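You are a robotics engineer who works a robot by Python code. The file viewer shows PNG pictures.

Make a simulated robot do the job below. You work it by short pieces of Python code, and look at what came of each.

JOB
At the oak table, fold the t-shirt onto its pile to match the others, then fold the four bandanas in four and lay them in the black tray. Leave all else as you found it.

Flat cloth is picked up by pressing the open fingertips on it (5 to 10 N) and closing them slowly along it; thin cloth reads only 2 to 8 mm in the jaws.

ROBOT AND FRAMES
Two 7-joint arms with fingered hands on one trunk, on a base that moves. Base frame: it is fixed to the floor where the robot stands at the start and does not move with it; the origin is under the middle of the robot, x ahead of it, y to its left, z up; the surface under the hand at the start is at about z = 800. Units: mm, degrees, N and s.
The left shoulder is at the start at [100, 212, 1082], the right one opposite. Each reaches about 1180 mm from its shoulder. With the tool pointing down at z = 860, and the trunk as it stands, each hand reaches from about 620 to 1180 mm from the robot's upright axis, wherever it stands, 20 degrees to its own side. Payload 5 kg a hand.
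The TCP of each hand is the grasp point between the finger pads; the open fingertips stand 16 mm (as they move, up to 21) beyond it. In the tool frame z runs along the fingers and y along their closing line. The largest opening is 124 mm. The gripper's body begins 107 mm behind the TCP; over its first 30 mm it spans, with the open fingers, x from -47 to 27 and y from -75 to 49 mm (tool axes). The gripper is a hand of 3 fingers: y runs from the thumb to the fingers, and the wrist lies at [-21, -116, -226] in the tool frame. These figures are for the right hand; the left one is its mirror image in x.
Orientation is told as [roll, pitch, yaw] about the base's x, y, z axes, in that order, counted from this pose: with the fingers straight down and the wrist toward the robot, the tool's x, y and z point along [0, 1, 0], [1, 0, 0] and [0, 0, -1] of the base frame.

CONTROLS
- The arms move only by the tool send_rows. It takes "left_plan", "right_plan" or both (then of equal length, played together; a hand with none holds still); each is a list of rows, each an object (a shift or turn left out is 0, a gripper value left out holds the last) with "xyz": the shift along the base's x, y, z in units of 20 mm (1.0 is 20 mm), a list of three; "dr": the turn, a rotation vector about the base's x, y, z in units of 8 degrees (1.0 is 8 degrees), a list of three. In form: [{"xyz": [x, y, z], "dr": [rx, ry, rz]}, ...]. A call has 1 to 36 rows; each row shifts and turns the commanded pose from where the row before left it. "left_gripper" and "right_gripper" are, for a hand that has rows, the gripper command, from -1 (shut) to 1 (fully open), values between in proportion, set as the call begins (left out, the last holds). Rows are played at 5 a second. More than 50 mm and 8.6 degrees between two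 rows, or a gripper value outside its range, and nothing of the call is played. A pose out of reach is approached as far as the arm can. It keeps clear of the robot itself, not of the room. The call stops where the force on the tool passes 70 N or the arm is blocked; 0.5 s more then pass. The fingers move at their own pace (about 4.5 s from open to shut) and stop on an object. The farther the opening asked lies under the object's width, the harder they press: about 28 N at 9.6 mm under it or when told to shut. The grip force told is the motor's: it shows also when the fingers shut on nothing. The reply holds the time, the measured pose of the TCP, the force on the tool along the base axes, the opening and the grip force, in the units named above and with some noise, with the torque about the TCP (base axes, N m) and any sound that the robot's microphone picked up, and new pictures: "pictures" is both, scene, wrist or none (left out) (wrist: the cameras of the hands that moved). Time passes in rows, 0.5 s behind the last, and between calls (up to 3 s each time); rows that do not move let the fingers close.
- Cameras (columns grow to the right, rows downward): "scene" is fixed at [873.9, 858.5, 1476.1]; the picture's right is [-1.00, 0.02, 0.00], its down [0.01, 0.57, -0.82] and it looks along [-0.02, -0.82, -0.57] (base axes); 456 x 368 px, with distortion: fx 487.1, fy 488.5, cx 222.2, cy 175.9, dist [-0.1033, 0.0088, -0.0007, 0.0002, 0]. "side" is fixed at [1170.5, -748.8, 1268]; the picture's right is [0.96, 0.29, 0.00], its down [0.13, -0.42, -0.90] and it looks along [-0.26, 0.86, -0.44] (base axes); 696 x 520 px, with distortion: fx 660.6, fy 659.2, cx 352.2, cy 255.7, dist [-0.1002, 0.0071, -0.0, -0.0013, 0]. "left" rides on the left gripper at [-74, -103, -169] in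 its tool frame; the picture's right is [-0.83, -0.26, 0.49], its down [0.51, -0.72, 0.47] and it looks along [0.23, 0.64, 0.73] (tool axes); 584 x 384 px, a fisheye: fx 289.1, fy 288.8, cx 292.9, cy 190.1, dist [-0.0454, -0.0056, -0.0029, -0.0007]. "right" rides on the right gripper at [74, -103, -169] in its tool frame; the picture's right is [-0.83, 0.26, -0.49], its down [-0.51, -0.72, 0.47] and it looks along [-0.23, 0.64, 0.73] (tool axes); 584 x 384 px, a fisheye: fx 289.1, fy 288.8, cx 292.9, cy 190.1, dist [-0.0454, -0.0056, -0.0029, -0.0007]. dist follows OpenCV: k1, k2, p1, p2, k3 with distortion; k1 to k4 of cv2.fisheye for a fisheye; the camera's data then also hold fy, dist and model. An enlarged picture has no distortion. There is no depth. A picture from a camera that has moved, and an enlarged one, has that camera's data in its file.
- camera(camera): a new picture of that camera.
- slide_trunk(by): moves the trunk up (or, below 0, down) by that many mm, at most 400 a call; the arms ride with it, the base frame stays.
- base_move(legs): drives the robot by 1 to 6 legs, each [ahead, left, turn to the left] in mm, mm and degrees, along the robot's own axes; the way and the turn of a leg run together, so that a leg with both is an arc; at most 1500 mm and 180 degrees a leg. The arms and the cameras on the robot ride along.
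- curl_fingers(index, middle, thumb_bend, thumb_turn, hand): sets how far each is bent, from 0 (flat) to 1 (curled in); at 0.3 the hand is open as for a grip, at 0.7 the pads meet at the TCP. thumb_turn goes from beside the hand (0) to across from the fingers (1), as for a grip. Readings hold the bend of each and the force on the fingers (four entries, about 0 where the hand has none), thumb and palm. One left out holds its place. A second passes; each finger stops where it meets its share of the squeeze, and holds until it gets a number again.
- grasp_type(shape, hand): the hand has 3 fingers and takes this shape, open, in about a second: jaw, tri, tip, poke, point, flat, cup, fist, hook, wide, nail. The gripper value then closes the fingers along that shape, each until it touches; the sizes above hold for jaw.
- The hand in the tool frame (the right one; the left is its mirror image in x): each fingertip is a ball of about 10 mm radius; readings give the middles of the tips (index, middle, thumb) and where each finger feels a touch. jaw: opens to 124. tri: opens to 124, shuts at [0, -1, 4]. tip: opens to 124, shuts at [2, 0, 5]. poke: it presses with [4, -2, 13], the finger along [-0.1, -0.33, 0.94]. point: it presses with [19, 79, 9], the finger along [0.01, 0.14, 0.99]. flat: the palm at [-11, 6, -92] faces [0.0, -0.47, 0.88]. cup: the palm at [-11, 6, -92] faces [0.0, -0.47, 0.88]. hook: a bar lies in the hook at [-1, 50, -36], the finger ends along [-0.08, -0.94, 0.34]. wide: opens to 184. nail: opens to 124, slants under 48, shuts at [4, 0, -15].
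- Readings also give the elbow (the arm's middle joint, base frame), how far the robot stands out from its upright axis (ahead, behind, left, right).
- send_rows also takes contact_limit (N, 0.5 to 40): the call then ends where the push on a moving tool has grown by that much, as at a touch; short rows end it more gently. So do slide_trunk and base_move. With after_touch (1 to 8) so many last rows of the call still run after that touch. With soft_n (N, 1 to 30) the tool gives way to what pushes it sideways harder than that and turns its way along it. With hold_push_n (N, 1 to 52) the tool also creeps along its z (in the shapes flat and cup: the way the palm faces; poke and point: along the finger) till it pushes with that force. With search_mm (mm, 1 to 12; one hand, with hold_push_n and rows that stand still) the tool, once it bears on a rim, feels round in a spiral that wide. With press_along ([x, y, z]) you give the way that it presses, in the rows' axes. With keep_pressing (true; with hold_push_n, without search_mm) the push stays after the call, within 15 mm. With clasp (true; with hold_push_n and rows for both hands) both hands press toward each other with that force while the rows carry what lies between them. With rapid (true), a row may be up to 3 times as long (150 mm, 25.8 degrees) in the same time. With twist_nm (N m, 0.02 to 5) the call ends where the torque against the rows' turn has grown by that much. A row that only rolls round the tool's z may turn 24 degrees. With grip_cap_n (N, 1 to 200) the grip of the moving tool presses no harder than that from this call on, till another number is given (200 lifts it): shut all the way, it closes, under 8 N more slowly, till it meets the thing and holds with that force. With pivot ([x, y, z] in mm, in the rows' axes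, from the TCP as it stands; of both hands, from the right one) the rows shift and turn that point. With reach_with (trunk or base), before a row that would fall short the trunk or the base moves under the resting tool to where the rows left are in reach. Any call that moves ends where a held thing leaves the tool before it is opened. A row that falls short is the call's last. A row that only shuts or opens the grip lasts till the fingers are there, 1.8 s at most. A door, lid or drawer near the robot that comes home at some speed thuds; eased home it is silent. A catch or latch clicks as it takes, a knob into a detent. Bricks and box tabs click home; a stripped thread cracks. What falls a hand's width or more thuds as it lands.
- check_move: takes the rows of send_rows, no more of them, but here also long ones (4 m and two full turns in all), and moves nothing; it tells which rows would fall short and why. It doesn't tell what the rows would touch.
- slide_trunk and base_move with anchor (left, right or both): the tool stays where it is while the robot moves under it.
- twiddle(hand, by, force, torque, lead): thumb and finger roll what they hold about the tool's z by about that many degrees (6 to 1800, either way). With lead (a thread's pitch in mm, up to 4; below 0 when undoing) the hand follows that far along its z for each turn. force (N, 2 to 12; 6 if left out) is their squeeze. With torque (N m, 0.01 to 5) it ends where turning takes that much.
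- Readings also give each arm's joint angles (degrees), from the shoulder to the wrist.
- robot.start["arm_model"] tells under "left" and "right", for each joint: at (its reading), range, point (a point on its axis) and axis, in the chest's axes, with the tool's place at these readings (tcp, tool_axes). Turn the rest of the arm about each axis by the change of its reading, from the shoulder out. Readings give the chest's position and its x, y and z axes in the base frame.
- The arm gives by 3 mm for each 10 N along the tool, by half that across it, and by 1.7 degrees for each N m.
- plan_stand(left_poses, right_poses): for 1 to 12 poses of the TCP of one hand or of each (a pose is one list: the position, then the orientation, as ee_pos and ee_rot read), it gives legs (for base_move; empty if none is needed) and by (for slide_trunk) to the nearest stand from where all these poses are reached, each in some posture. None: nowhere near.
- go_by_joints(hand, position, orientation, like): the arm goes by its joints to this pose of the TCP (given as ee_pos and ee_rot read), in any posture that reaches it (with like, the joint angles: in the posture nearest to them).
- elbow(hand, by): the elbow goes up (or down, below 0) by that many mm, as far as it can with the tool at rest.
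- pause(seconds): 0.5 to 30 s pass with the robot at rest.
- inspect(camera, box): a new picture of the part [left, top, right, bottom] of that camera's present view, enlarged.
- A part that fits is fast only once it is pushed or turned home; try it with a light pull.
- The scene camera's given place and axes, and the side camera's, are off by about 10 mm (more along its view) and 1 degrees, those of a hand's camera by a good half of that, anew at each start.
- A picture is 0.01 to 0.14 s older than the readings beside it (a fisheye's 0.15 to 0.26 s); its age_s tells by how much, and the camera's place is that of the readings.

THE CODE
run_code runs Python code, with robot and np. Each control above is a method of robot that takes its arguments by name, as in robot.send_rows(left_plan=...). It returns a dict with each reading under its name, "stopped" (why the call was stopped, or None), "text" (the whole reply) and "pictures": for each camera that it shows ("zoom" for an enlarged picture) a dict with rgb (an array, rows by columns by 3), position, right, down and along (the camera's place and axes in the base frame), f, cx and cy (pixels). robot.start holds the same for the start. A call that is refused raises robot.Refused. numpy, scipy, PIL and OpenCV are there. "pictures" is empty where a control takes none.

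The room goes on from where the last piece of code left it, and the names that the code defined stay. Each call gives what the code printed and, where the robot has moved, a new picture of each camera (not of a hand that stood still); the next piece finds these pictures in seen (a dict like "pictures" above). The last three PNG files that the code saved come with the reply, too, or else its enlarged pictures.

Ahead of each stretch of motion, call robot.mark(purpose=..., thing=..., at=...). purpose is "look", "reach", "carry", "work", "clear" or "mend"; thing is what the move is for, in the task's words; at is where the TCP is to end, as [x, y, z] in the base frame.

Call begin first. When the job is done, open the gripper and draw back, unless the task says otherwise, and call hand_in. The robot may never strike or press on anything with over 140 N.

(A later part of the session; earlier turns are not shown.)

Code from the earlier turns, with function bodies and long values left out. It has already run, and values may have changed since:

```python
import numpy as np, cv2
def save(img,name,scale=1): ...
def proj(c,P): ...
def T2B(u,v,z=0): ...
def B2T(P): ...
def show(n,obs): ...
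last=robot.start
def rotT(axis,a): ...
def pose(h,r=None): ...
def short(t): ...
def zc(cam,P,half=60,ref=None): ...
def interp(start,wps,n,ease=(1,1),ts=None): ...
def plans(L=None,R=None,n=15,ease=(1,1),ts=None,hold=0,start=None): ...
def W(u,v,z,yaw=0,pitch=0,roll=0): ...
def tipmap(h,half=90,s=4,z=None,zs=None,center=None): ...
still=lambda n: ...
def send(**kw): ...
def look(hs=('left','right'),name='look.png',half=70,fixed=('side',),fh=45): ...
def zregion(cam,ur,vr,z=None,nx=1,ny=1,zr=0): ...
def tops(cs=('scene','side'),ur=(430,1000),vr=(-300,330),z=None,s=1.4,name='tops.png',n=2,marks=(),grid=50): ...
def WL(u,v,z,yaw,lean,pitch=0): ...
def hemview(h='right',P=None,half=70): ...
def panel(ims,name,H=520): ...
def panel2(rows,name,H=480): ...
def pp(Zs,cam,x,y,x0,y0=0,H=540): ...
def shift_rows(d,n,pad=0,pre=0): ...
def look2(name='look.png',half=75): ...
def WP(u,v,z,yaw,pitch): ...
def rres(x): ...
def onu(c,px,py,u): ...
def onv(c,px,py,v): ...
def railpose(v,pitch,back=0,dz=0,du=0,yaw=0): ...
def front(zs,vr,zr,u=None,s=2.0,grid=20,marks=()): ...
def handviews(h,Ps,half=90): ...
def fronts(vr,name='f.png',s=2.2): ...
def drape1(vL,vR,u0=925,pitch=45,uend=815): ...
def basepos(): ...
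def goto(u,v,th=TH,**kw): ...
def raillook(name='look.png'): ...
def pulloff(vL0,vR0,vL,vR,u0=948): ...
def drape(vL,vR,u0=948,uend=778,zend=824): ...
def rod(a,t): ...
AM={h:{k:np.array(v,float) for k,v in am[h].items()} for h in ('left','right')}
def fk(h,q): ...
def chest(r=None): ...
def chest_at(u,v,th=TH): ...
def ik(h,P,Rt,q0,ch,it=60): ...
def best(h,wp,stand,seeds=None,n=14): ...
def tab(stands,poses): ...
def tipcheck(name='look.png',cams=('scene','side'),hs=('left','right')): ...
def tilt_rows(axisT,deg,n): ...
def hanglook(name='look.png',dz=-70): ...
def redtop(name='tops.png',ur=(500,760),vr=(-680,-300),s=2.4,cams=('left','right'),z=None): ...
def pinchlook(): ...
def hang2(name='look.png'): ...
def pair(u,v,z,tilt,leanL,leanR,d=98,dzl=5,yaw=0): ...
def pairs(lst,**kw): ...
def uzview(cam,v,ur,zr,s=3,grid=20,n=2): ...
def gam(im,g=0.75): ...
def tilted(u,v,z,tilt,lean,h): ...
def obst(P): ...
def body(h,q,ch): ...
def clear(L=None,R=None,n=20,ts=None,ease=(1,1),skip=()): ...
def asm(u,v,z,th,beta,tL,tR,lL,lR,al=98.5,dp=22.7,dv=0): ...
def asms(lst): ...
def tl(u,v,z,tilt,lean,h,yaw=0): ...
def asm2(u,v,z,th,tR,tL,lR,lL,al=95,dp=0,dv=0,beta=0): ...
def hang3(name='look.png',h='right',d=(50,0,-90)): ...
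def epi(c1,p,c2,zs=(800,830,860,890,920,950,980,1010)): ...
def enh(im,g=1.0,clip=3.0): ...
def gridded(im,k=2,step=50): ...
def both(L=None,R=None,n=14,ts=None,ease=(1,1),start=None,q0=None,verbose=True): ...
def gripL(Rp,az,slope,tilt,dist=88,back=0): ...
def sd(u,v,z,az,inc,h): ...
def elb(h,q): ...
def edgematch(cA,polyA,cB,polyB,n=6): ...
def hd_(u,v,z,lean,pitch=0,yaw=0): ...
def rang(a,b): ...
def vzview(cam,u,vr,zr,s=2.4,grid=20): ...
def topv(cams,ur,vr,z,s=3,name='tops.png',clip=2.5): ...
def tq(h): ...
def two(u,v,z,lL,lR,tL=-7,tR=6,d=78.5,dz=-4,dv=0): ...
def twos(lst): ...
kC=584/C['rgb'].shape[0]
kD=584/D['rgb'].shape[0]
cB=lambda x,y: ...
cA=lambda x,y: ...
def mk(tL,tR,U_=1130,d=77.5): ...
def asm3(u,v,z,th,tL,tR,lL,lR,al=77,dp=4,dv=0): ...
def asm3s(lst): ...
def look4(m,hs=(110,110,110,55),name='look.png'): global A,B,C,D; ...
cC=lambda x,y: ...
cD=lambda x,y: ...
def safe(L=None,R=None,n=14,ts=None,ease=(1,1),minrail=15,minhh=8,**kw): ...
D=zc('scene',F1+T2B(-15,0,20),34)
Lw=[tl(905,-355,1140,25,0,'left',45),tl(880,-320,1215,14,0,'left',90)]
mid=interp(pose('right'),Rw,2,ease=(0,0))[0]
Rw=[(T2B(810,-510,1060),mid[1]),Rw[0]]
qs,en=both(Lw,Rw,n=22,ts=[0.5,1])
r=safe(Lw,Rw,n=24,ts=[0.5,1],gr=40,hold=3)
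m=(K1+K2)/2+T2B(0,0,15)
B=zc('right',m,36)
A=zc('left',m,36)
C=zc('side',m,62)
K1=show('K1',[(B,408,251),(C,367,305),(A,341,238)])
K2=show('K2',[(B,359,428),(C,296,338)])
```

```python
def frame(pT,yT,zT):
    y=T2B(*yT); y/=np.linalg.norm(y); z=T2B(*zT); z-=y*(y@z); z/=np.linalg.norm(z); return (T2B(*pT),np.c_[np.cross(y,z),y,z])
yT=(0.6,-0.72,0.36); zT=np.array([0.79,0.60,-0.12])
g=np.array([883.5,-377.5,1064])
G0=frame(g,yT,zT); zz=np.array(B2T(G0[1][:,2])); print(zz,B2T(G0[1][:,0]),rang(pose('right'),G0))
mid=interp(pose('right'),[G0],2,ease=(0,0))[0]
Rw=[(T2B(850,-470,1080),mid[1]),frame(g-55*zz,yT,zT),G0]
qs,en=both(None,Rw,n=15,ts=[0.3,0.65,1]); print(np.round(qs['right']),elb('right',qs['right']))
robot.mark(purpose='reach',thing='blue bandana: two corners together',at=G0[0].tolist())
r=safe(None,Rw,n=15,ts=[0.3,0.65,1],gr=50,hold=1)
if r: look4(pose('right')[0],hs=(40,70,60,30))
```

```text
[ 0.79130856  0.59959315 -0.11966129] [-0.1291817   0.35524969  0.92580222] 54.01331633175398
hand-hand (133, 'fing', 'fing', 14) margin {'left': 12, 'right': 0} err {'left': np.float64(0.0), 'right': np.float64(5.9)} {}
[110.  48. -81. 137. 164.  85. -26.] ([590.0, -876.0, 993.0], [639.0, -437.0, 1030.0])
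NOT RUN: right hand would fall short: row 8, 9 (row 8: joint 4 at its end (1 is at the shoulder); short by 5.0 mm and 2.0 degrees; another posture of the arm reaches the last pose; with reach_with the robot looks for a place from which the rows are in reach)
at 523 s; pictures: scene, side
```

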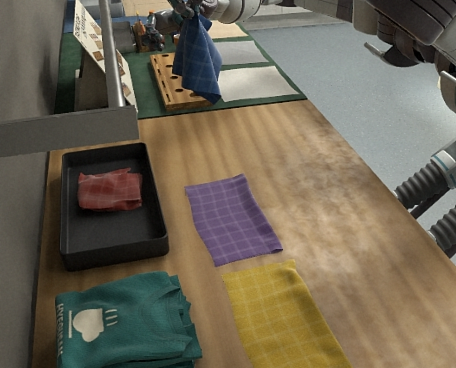

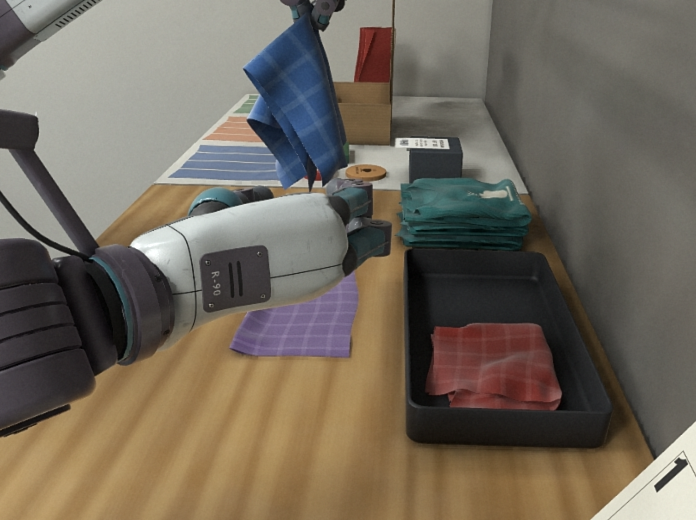

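```python
pl,Rl=pose('left')
def carryframe(F,yaw,d):
    M=rotT((0,0,1),yaw); return (pl+T2B(*d)+M@(F[0]-pl),M@F[1])
for yaw,d in ((35,(0,-40,-10)),(35,(40,-40,-10)),(25,(50,-40,-20)),(45,(20,-60,-20))):
    Lf=carryframe((pl,Rl),yaw,d); Gf=carryframe(G0,yaw,d); pre=(Gf[0]-55*Gf[1][:,2],Gf[1])
    print(yaw,d,np.round(B2T(Gf[0])),np.round(B2T(pre[0])))
    qs,en=both([Lf,Lf],[pre,Gf],n=14,ts=[0.65,1]); print({h:(np.round(q).tolist(),elb(h,q)) for h,q in qs.items()})
    print('  ',short(robot.check_move(**plans([Lf,Lf],[pre,Gf],14,ts=[0.65,1]))['text']))
```

```text
35 (0, -40, -10) [ 916. -405. 1054.] [ 899. -457. 1061.]
hand-hand (133, 'fing', 'fing', 13) margin {'left': 0, 'right': 19} err {'left': np.float64(0.0), 'right': np.float64(0.0)} {}
{'left': ([163.0, 13.0, -97.0, 85.0, 90.0, -115.0, 91.0], ([634.0, -49.0, 1366.0], [804.0, -453.0, 1429.0])), 'right': ([129.0, 63.0, -102.0, 123.0, 142.0, 27.0, 13.0], ([503.0, -956.0, 1090.0], [750.0, -594.0, 1020.0]))}
   every row is in reach
35 (40, -40, -10) [ 956. -405. 1054.] [ 939. -457. 1061.]
hand-hand (133, 'fing', 'fing', 13) margin {'left': 0, 'right': 21} err {'left': np.float64(0.0), 'right': np.float64(0.0)} {'l:rail': (60, 'palm', 8)}
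{'left': ([160.0, 11.0, -95.0, 78.0, 85.0, -115.0, 86.0], ([650.0, -63.0, 1348.0], [844.0, -453.0, 1429.0])), 'right': ([125.0, 61.0, -97.0, 117.0, 141.0, 24.0, 14.0], ([523.0, -943.0, 1076.0], [790.0, -594.0, 1020.0]))}
   every row is in reach
25 (50, -40, -20) [ 958. -410. 1044.] [ 932. -459. 1051.]
hand-hand (133, 'fing', 'fing', 13) margin {'left': 4, 'right': 18} err {'left': np.float64(0.0), 'right': np.float64(0.0)} {'l:rail': (52, 'palm', 8)}
{'left': ([158.0, 13.0, -92.0, 81.0, 81.0, -111.0, 79.0], ([657.0, -44.0, 1331.0], [838.0, -439.0, 1419.0])), 'right': ([146.0, 55.0, -124.0, 122.0, 146.0, 45.0, 18.0], ([543.0, -920.0, 1167.0], [761.0, -568.0, 1010.0]))}
   every row is in reach
45 (20, -60, -20) [ 944. -418. 1044.] [ 936. -472. 1051.]
hand-hand (133, 'fing', 'fing', 13) margin {'left': 0, 'right': 13} err {'left': np.float64(0.0), 'right': np.float64(0.0)} {}
{'left': ([165.0, 7.0, -103.0, 76.0, 95.0, -115.0, 97.0], ([632.0, -96.0, 1377.0], [841.0, -485.0, 1419.0])), 'right': ([97.0, 60.0, -63.0, 113.0, 148.0, 1.0, -2.0], ([498.0, -942.0, 968.0], [813.0, -633.0, 1010.0]))}
   every row is in reach
at 523 s; pictures: scene, side
```

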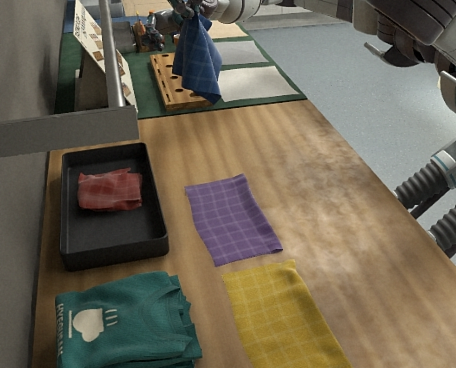

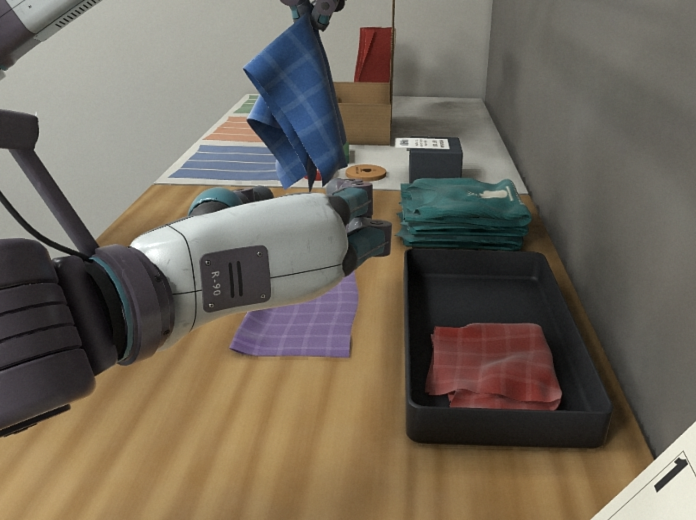

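```python
import inspect as _insp, linecache
print(np.round(B2T(pose('left')[0]),1),np.round(B2T(pose('right')[0]),1))
print(last['left_joint angles'],last['right_joint angles'])
ims=[robot.camera(camera=c)['pictures'][c]['rgb'] for c in ('scene','side','left','right')]
panel2([[ims[0],ims[1]],[ims[2],ims[3]]],'all.png',H=520)
look4(T2B(885,-345,1110),hs=(130,140,140,70))
```

```text
[ 879.8 -319.3 1215.1] [ 894.6 -519.9 1085.1]
[158.4, 25.5, -86.7, 97.2, 81.4, -101.6, 62.1] [119.8, 75.1, -81.2, 114.2, 143.7, -16.4, 30.7]
at 523 s; pictures: all.png, look.png
```

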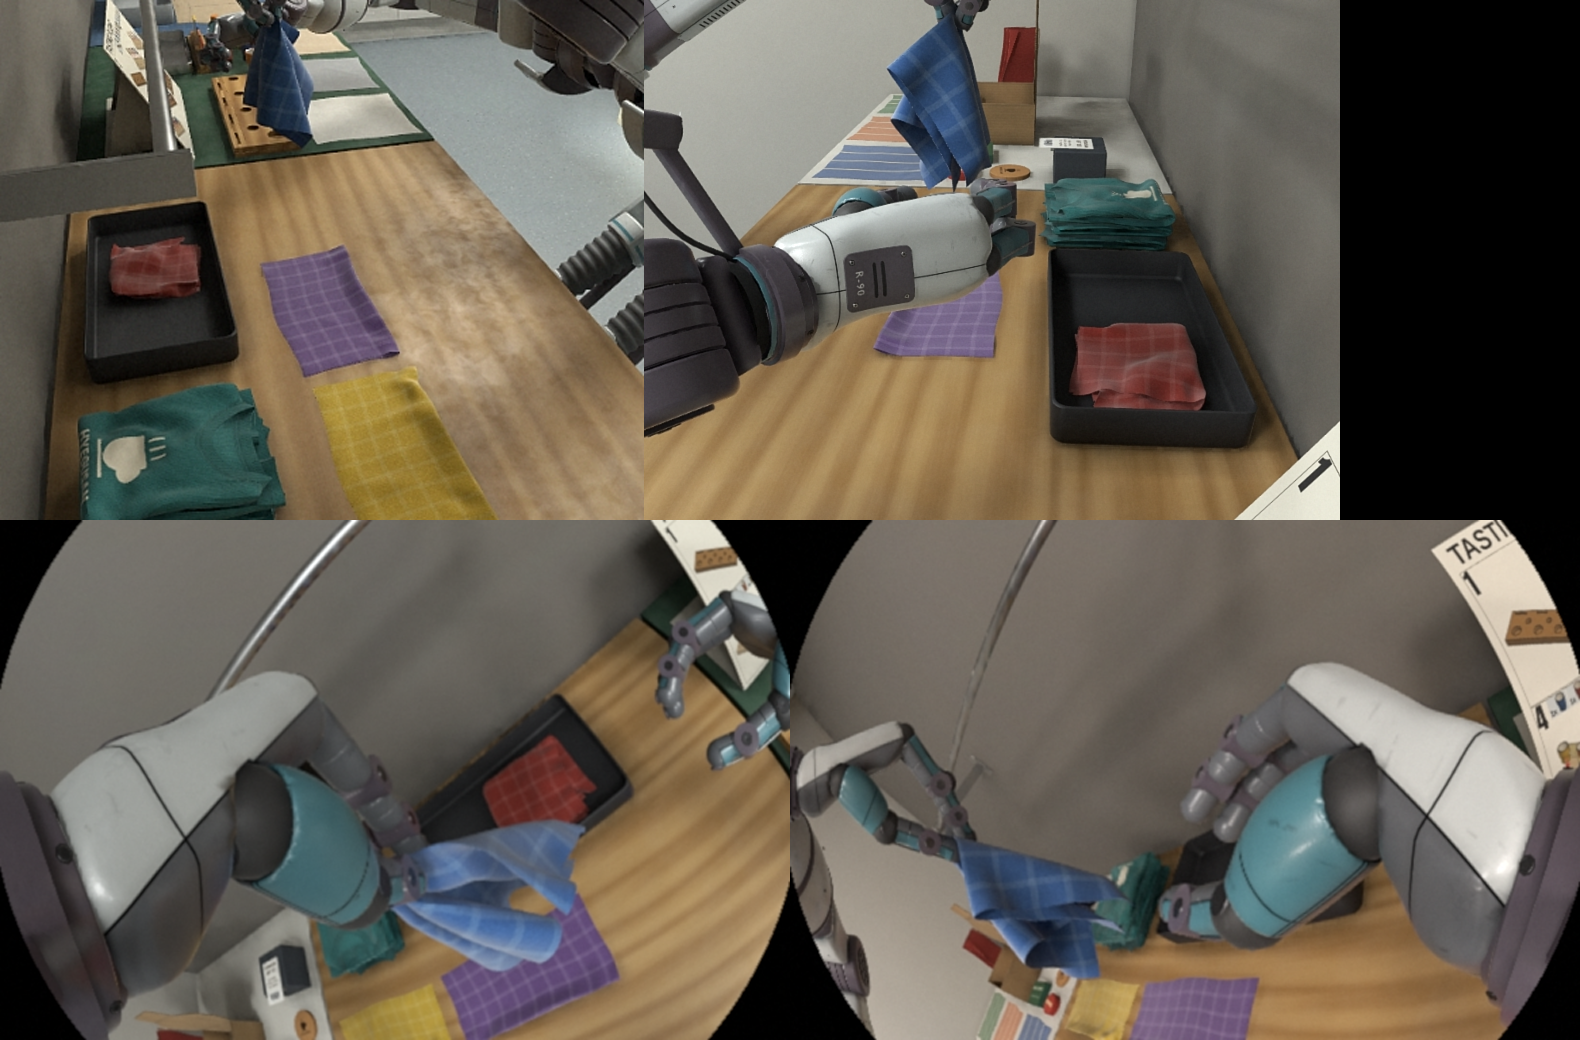

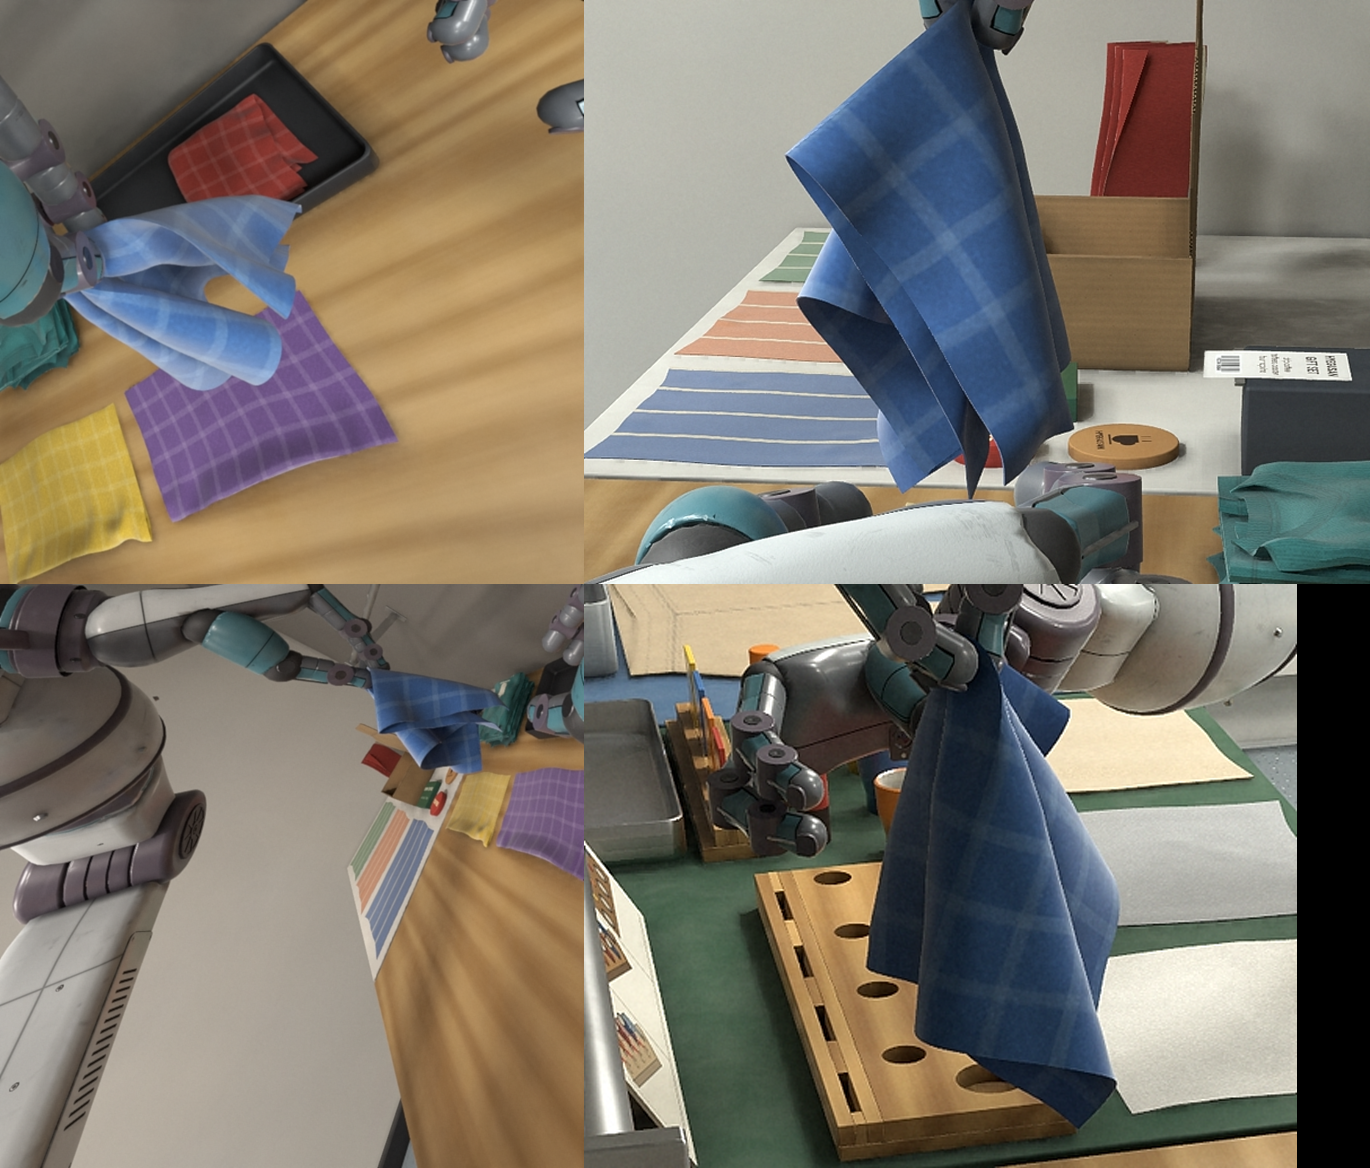

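```python
pl,Rl=pose('left')
print({h:AM[h]['range'].tolist() for h in AM})
for yaw,d in ((35,(0,-40,-10)),(35,(40,-40,-10)),(25,(50,-40,-20)),(30,(40,-30,-20)),(30,(20,-30,-30))):
    Lf=carryframe((pl,Rl),yaw,d); Gf=carryframe(G0,yaw,d); pre=(Gf[0]-55*Gf[1][:,2],Gf[1])
    print(yaw,d,np.round(B2T(Gf[0])),np.round(B2T(pre[0])))
    qs,en=both([Lf,Lf],[pre,Gf],n=14,ts=[0.65,1]); print({h:(np.round(q).tolist(),elb(h,q)) for h,q in qs.items()})
    print('  ',short(robot.check_move(**plans([Lf,Lf],[pre,Gf],14,ts=[0.65,1]))['text']))
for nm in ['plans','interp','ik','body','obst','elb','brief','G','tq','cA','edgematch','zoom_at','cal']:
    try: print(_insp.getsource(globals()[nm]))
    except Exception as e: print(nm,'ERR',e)
```

```text
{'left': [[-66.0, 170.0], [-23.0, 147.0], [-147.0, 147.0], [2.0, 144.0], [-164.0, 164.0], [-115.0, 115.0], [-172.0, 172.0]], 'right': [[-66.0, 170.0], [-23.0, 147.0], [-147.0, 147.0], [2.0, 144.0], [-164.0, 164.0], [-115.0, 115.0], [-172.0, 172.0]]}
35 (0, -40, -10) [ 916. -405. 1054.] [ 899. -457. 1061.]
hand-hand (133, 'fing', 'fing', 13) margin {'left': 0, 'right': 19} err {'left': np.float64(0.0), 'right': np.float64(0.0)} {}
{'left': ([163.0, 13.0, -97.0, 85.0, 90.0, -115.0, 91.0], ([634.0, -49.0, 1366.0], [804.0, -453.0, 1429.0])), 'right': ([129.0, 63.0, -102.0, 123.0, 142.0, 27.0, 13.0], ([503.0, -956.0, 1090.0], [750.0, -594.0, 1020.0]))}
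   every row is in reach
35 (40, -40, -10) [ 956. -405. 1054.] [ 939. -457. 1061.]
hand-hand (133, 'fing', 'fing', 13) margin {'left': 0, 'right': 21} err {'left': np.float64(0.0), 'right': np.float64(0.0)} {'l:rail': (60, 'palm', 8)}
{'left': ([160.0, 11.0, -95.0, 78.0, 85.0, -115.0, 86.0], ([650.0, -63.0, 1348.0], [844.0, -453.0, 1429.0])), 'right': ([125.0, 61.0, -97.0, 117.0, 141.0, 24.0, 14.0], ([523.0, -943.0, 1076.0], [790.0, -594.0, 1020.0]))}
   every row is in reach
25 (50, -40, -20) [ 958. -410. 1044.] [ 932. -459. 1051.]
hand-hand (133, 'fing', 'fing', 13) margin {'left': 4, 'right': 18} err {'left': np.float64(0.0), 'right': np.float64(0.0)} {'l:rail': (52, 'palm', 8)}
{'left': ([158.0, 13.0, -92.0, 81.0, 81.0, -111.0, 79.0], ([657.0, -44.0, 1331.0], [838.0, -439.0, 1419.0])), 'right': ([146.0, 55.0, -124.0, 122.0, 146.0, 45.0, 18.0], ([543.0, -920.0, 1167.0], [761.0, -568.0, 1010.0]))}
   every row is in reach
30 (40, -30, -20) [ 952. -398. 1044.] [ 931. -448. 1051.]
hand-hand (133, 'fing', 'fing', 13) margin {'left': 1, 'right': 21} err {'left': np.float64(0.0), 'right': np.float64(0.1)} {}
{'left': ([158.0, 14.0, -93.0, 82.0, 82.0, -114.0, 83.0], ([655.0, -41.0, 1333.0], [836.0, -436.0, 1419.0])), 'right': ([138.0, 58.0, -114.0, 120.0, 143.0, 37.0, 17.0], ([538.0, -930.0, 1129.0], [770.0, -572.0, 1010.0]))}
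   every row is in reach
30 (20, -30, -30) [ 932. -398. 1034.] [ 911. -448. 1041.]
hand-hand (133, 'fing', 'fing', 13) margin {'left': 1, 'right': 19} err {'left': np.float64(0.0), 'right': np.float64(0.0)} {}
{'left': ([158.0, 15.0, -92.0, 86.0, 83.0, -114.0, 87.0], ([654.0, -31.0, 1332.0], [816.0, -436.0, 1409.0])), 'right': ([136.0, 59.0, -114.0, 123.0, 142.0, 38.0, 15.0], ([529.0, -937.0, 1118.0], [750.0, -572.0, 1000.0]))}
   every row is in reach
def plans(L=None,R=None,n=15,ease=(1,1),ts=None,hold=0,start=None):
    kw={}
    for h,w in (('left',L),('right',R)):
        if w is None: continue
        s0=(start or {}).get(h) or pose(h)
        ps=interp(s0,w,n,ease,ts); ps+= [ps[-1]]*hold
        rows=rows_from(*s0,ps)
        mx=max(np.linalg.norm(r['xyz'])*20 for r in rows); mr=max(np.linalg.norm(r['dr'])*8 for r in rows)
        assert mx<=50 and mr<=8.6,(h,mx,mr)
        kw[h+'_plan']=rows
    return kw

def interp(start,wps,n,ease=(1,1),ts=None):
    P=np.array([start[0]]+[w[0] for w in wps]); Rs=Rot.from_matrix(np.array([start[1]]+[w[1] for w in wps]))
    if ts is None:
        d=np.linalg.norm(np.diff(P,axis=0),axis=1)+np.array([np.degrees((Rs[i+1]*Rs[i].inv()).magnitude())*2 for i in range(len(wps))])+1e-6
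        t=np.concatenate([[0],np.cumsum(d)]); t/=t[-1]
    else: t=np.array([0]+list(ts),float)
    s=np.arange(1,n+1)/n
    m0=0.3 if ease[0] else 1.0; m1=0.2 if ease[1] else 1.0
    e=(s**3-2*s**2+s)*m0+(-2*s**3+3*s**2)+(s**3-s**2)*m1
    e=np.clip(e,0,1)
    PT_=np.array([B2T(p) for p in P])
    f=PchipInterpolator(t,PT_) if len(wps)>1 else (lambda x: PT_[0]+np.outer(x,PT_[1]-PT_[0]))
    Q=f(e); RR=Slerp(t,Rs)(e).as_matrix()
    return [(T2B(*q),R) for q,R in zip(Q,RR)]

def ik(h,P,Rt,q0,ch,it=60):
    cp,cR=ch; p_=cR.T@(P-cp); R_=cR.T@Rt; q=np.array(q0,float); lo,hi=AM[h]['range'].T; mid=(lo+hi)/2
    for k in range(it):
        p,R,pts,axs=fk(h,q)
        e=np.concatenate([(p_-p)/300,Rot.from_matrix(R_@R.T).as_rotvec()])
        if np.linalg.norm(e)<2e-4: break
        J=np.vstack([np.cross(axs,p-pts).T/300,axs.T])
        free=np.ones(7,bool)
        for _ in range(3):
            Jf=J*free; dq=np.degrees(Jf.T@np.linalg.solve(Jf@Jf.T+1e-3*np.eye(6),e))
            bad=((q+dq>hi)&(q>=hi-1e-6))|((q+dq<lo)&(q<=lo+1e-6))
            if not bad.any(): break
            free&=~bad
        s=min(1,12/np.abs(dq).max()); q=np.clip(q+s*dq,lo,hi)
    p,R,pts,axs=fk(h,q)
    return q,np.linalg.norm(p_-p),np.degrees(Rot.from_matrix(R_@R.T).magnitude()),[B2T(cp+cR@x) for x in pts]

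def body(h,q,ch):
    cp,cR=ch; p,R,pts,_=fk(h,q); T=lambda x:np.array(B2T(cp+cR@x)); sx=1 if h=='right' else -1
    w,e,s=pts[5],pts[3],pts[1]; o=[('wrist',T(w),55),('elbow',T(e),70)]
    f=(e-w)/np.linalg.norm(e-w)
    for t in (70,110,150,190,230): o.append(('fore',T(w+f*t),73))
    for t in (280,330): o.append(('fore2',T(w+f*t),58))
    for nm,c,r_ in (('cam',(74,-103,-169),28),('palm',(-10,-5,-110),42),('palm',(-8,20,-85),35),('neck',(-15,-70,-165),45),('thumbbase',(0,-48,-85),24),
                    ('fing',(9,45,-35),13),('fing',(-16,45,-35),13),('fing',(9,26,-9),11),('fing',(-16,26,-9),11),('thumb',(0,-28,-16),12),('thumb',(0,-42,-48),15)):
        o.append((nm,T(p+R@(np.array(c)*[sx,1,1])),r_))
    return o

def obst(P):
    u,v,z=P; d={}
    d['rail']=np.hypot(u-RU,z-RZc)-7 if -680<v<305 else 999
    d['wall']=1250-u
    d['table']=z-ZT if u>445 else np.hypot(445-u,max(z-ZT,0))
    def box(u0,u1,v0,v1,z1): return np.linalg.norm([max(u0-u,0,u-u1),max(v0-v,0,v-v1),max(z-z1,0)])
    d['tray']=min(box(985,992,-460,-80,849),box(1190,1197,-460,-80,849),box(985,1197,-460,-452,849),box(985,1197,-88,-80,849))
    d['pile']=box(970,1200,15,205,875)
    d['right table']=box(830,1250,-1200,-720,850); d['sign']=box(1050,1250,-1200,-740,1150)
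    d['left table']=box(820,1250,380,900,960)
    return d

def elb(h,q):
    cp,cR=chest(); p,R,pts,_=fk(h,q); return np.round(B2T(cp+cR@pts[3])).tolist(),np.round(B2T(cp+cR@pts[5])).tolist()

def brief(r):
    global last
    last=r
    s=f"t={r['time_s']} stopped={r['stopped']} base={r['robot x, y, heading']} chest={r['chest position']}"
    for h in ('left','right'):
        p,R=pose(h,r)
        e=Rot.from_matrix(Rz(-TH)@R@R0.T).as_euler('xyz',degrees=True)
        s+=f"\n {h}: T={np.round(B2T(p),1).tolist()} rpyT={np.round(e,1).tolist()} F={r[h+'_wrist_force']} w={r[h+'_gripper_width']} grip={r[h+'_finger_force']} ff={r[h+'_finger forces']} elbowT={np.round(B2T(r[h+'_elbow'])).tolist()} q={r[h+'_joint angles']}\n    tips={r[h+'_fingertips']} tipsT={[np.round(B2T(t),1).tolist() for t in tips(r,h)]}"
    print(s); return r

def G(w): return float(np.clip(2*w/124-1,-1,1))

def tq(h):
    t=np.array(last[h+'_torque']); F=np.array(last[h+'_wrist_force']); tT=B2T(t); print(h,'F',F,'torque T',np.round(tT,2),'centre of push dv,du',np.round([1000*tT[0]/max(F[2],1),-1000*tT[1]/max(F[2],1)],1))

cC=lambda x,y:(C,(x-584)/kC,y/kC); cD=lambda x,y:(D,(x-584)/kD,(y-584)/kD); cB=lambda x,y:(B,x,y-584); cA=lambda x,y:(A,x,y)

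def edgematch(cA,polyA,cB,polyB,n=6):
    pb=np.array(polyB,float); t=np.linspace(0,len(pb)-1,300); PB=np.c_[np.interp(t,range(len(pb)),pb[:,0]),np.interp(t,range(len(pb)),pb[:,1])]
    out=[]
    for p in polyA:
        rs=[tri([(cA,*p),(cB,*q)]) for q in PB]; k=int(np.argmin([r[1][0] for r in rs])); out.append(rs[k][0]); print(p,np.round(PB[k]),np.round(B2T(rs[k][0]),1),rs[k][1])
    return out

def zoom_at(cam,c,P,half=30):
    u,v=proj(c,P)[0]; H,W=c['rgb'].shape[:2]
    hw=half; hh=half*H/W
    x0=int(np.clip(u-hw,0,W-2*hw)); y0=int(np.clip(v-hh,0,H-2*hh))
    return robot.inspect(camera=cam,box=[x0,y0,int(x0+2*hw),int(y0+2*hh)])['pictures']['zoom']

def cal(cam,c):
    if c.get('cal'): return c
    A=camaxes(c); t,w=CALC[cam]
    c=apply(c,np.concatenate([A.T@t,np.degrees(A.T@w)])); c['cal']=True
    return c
at 523 s; pictures: scene, side
```

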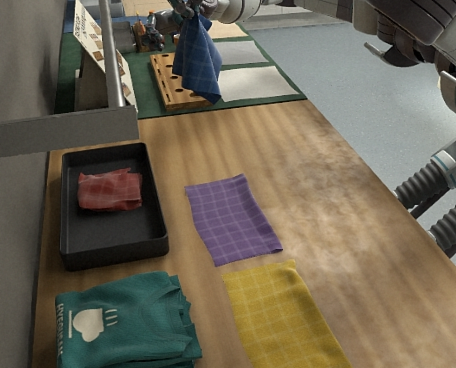

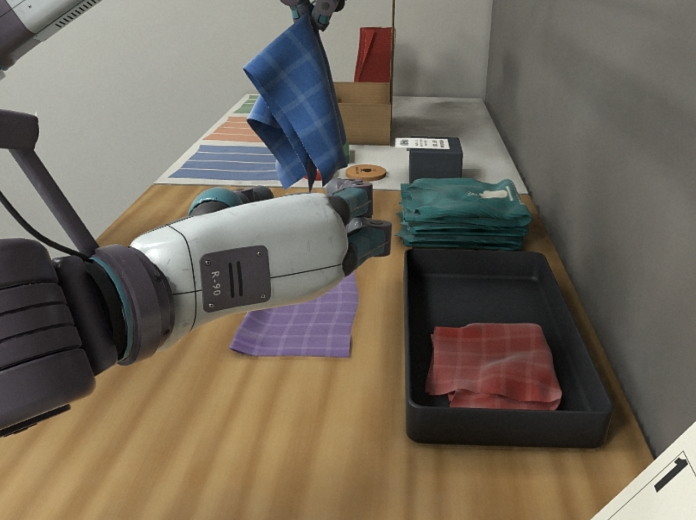

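```python
yaw,d=25,(50,-40,-20)
Lf=carryframe((pl,Rl),yaw,d); Gf=carryframe(G0,yaw,d); pre=(Gf[0]-55*Gf[1][:,2],Gf[1])
robot.mark(purpose='mend',thing='blue bandana: take two corners together',at=Gf[0].tolist())
r=safe([Lf],[pre],n=12,gr=52,hold=4)
if r: look4(Gf[0]+T2B(0,0,10),hs=(60,90,70,40))
```

```text
>> ["left joints allow a turn about the tool's z of: [150.0, -30.0]", "right joints allow a turn about the tool's z of: [20.0, -320.0]"]
t=526.0 stopped=None base=[227.8, -290.4, 13.4] chest=[306.1, -272.1, 1097.0]
 left: T=[930.1, -359.7, 1194.5] rpyT=[14.2, 0.0, 24.7] F=[-0.2, 0.1, -0.8] w=0.0 grip=27.7 ff=[0.0, 0.0, 0.1, 0.0, 0.0, 0.1] elbowT=[656.0, -44.0, 1333.0] q=[158.0, 13.2, -93.0, 81.1, 81.2, -110.6, 78.8]
    tips=[[-9.3, 8.0, 6.8], [15.8, 2.9, 3.6], [-0.7, -8.0, 2.9]] tipsT=[[940.4, -363.0, 1185.6], [925.9, -343.8, 1194.9], [922.8, -363.0, 1191.5]]
 right: T=[932.2, -458.4, 1051.2] rpyT=[82.3, -21.1, -24.7] F=[-0.2, -0.4, 0.4] w=50.8 grip=0.0 ff=[0.0, 0.0, 0.0, 0.0, 0.1, 0.0] elbowT=[488.0, -958.0, 1156.0] q=[148.1, 63.3, -125.2, 124.7, 142.7, 39.3, 18.5]
    tips=[[8.0, 35.2, 4.4], [-15.1, 36.4, 5.4], [-0.5, -37.0, 4.7]] tipsT=[[961.9, -466.1, 1070.7], [969.6, -471.9, 1049.7], [903.1, -440.0, 1036.8]]
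at 527 s; pictures: scene, right, left, side, look.png
```

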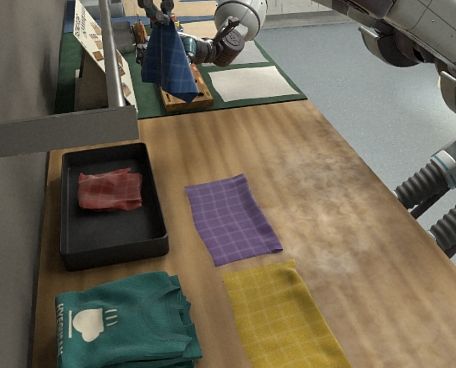

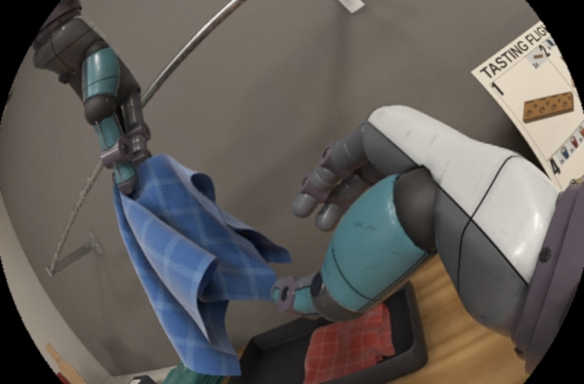

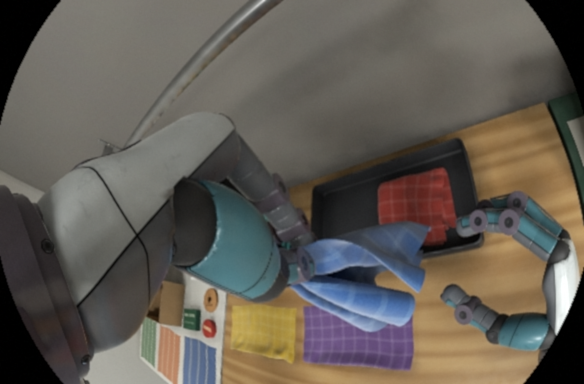

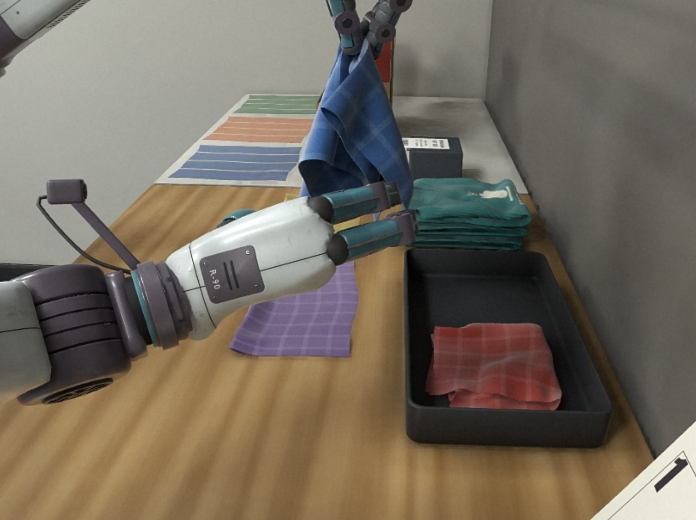

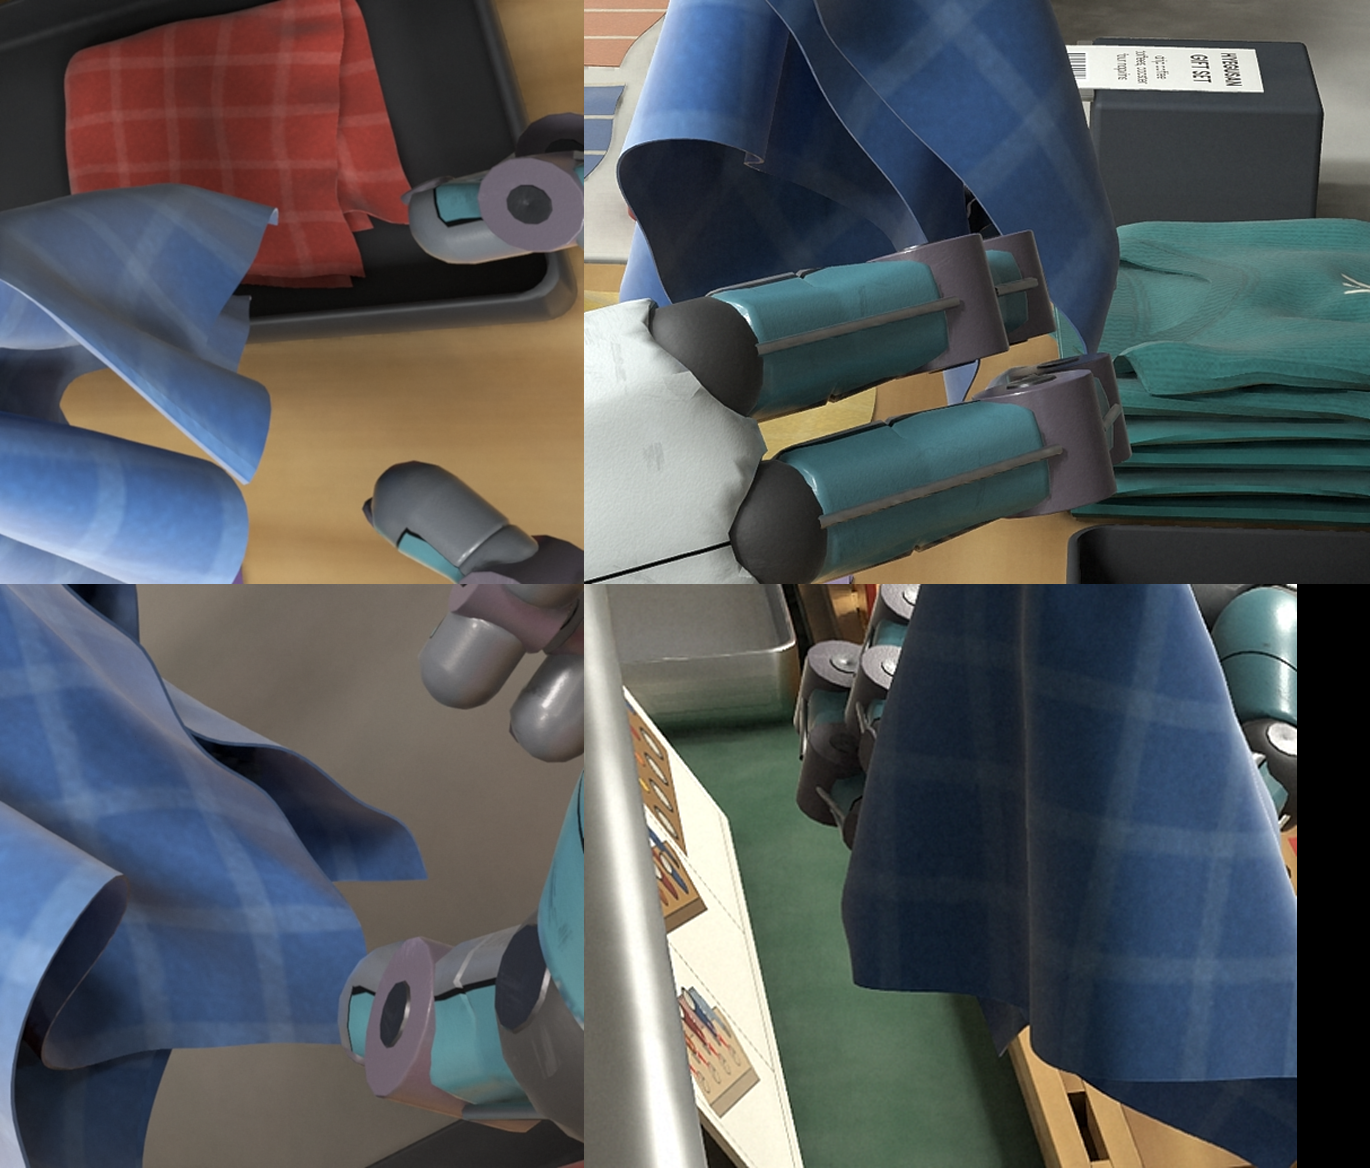

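```python
M=rotT((0,0,1),yaw)
ex=lambda P: pl+T2B(*d)+M@(P-pl)
for nm,P in (('K1',ex(K1)),('K2',ex(K2))):
    print(nm,np.round(B2T(P),1),[np.round(proj(c,[P])[0]).tolist() for c in (A,B,C,D)])
print(C['rgb'].shape,D['rgb'].shape,kC,kD)
K1n=show('K1',[cB(426,879),cA(277,215)])
K2n=show('K2',[cD(1003,1056),cA(249,297)])
def inF(F,P): return np.round(F[1].T@(P-F[0]),1)
print(inF(Gf,K1n),inF(Gf,K2n))
save(gridded(enh(A['rgb'],clip=2),1.7),'a.png'); save(gridded(enh(B['rgb'],clip=2),1.7),'b.png')
```

```text
K1 [ 975.9 -416.3 1031.2] [[287.0, 222.0], [406.0, 299.0], [419.0, 362.0], [189.0, 247.0]]
K2 [ 950.8 -400.9 1016.5] [[262.0, 322.0], [368.0, 435.0], [319.0, 389.0], [258.0, 289.0]]
(517, 696, 3) (373, 456, 3) 1.1295938104448742 1.5656836461126005
K1 [ 980.5 -415.7 1027.9] [2.8 2.8]
K2 [ 953.4 -396.8 1014. ] [5.6 5.6]
[-22.3  15.5   7.9] [-22.9 -19.9  13.6]
at 527 s; pictures: a.png, b.png
```

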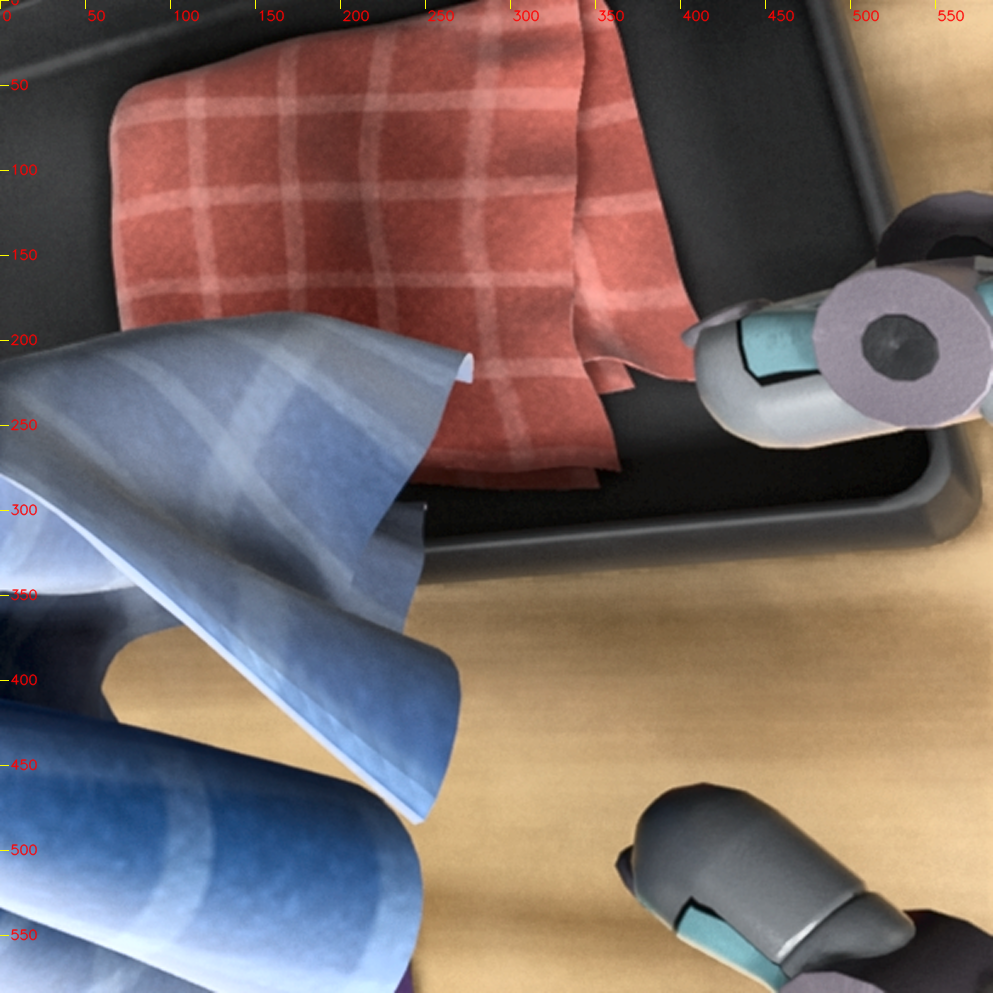

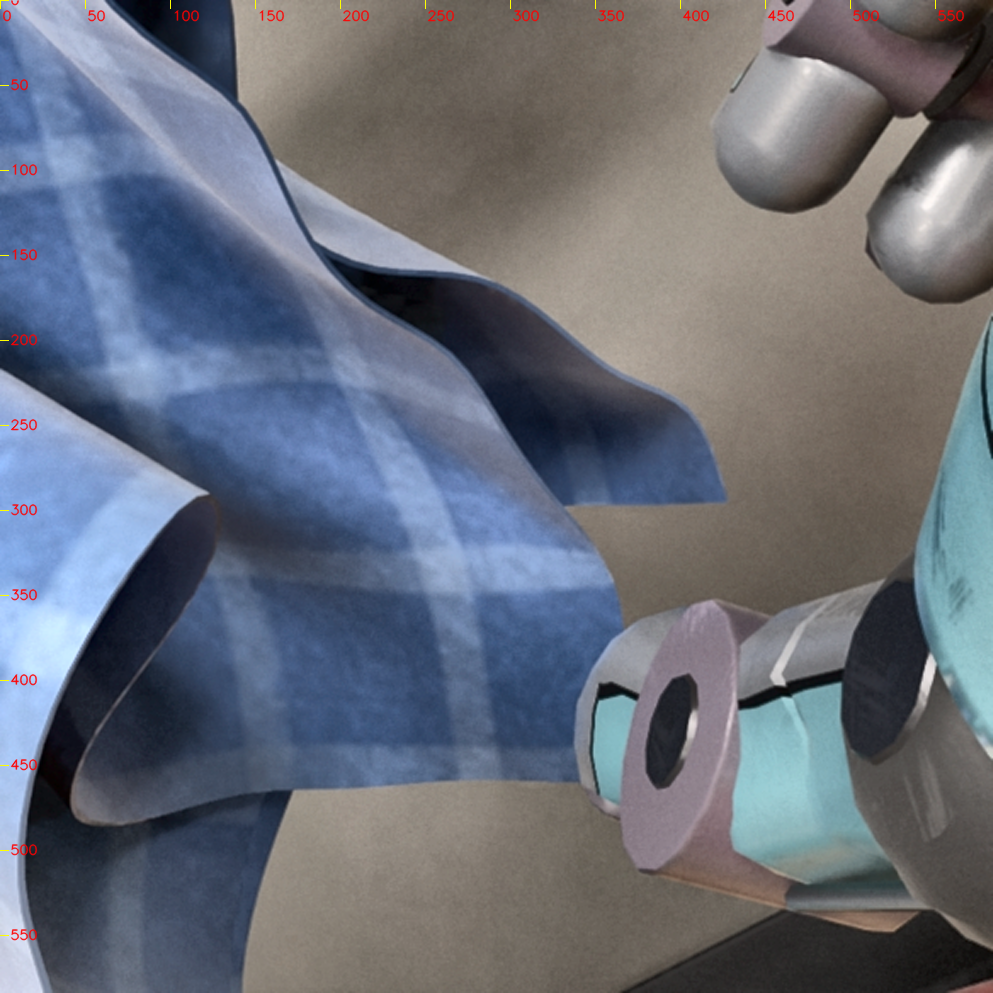

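```python
def c_(pts): return [((x-584)/kC,y/kC) for x,y in pts]
print('K1 upper'); a=edgematch(B,[(427,295),(400,238),(350,205),(290,163),(220,158),(185,142)],C,c_([(1100,380),(1085,355),(1050,305),(1010,255),(975,205),(920,135),(850,65),(815,0)]))
for P in a: print(inF(Gf,P))
print('K2 upper'); b=edgematch(B,[(365,400),(357,335),(320,285),(260,205),(200,160),(140,60),(90,0)],C,c_([(950,425),(965,400),(977,365),(960,310),(920,230),(860,145),(800,50),(770,0),(745,-40)]))
for P in b: print(inF(Gf,P))
print('K1 upper by A'); a2=edgematch(B,[(427,295),(400,238),(350,205),(290,163),(220,158),(185,142)],A,[(277,226),(277,208),(262,222),(250,255),(218,318),(205,345)])
for P in a2: print(inF(Gf,P))
print('K2 lower'); c=edgematch(B,[(335,460),(270,459),(170,465),(60,485)],D,[((x-584)/kD,(y-584)/kD) for x,y in [(1003,1056),(1028,1020),(1060,970),(1100,930)]])
for P in c: print(inF(Gf,P))
```

```text
K1 upper
(427, 295) [457. 336.] [ 984.3 -415.3 1031.9] [5.5 5.5]
(400, 238) [451. 326.] [ 983.  -421.7 1043.1] [0. 0.]
(350, 205) [407. 263.] [ 971.9 -422.5 1059.1] [0. 0.]
(290, 163) [353. 192.] [ 958.6 -424.5 1077.3] [0. 0.]
(220, 158) [312. 138.] [ 948.4 -417.7 1088.2] [0.1 0.1]
(185, 142) [284. 106.] [ 941.6 -417.7 1095.8] [0.1 0.1]
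[-19.5  20.    9.5]
[-10.6  25.4   1.9]
[ 7.  22.2 -5.8]
[ 26.9  18.3 -15.9]
[ 41.5  10.8 -16. ]
[ 50.3   7.8 -20. ]
K2 upper
(365, 400) [328. 370.] [ 953.  -404.6 1023.3] [0. 0.]
(357, 335) [344. 334.] [ 957.1 -411.1 1036. ] [0. 0.]
(320, 285) [334. 279.] [ 954.3 -413.5 1051.2] [0. 0.]
(260, 205) [290. 193.] [ 943.5 -421.2 1075.5] [0. 0.]
(200, 160) [246. 130.] [ 933.  -423.4 1091.4] [0.1 0.1]
(140, 60) [193.  47.] [ 921.7 -434.3 1113.9] [0. 0.]
(90, 0) [160.  -8.] [ 914.6 -438.5 1127.4] [0. 0.]
[-16.4 -13.8   5.4]
[-7.4 -3.2  0.1]
[ 6.8  0.9 -5.1]
[ 30.1   3.5 -19.8]
[ 47.    1.3 -28.5]
[ 68.    4.1 -46. ]
[ 81.3   4.6 -54.5]
K1 upper by A
(427, 295) [277. 209.] [ 982.3 -415.3 1027.2] [2.4 2.4]
(400, 238) [277. 209.] [ 977.5 -421.  1044.5] [3.2 3.2]
(350, 205) [277. 209.] [ 971.8 -422.3 1059.2] [0.2 0.2]
(290, 163) [260. 227.] [ 962.3 -422.5 1076.8] [0. 0.]
(220, 158) [237. 281.] [ 946.6 -418.9 1088.4] [0.1 0.1]
(185, 142) [227. 301.] [ 940.4 -418.5 1095.9] [0. 0.]
[-23.4  16.7   9.2]
[-7.6 21.  -0.1]
[ 7.1 22.  -5.7]
[ 26.   20.4 -12.3]
[ 41.8   9.8 -17.8]
[ 50.6   7.2 -21.3]
K2 lower
(335, 460) [273. 294.] [ 945.8 -393.3 1017.5] [0. 0.]
(270, 459) [276. 289.] [ 945.5 -379.7 1025.5] [0. 0.]
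(170, 465) [270. 298.] [ 951.1 -351.  1034.8] [0. 0.]
(60, 485) [268. 301.] [ 953.9 -319.1 1046.3] [1.9 1.9]
[-16.8 -26.5  12.7]
[ -5.6 -29.2  23.6]
[  9.2 -32.5  50.3]
[ 27.6 -38.8  78.2]
at 527 s; pictures: none, as the robot has not moved
```

```python
Gt=(Gf[0]+Gf[1]@np.array([6,2,10.]),Gf[1])
robot.mark(purpose='reach',thing='blue bandana: two corners together',at=Gt[0].tolist())
r=safe(None,[Gt],n=7,gr=62,hold=1)
if r: look4(Gt[0]+T2B(0,0,5),hs=(50,70,60,40))
```

```text
>> ["right joints allow a turn about the tool's z of: [20.0, -320.0]"]
t=528.5 stopped=None base=[227.8, -290.4, 13.4] chest=[306.1, -272.1, 1097.0]
 left: T=[929.9, -359.8, 1194.7] rpyT=[14.2, 0.0, 24.7] F=[0.2, 0.0, -0.1] w=0.0 grip=27.9 ff=[0.0, 0.0, 0.0, 0.0, 0.0, 0.0] elbowT=[655.0, -45.0, 1333.0] q=[158.0, 13.2, -93.0, 81.1, 81.2, -110.6, 78.8]
    tips=[[-9.3, 8.0, 6.8], [15.8, 2.9, 3.6], [-0.7, -8.0, 2.9]] tipsT=[[940.3, -363.1, 1185.8], [925.8, -343.9, 1195.1], [922.7, -363.1, 1191.7]]
 right: T=[962.6, -401.0, 1048.4] rpyT=[82.9, -21.0, -25.4] F=[0.0, -0.5, 0.3] w=60.5 grip=0.1 ff=[0.0, 0.0, 0.0, 0.0, 0.1, 0.0] elbowT=[550.0, -915.0, 1165.0] q=[145.0, 54.4, -122.5, 121.1, 147.1, 44.8, 17.0]
    tips=[[9.5, 40.9, 4.8], [-16.6, 41.3, 4.5], [0.1, -42.1, 3.3]] tipsT=[[996.7, -410.7, 1071.3], [1003.9, -418.0, 1047.3], [928.6, -381.2, 1033.0]]
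at 529 s; pictures: scene, right, side, look.png
```

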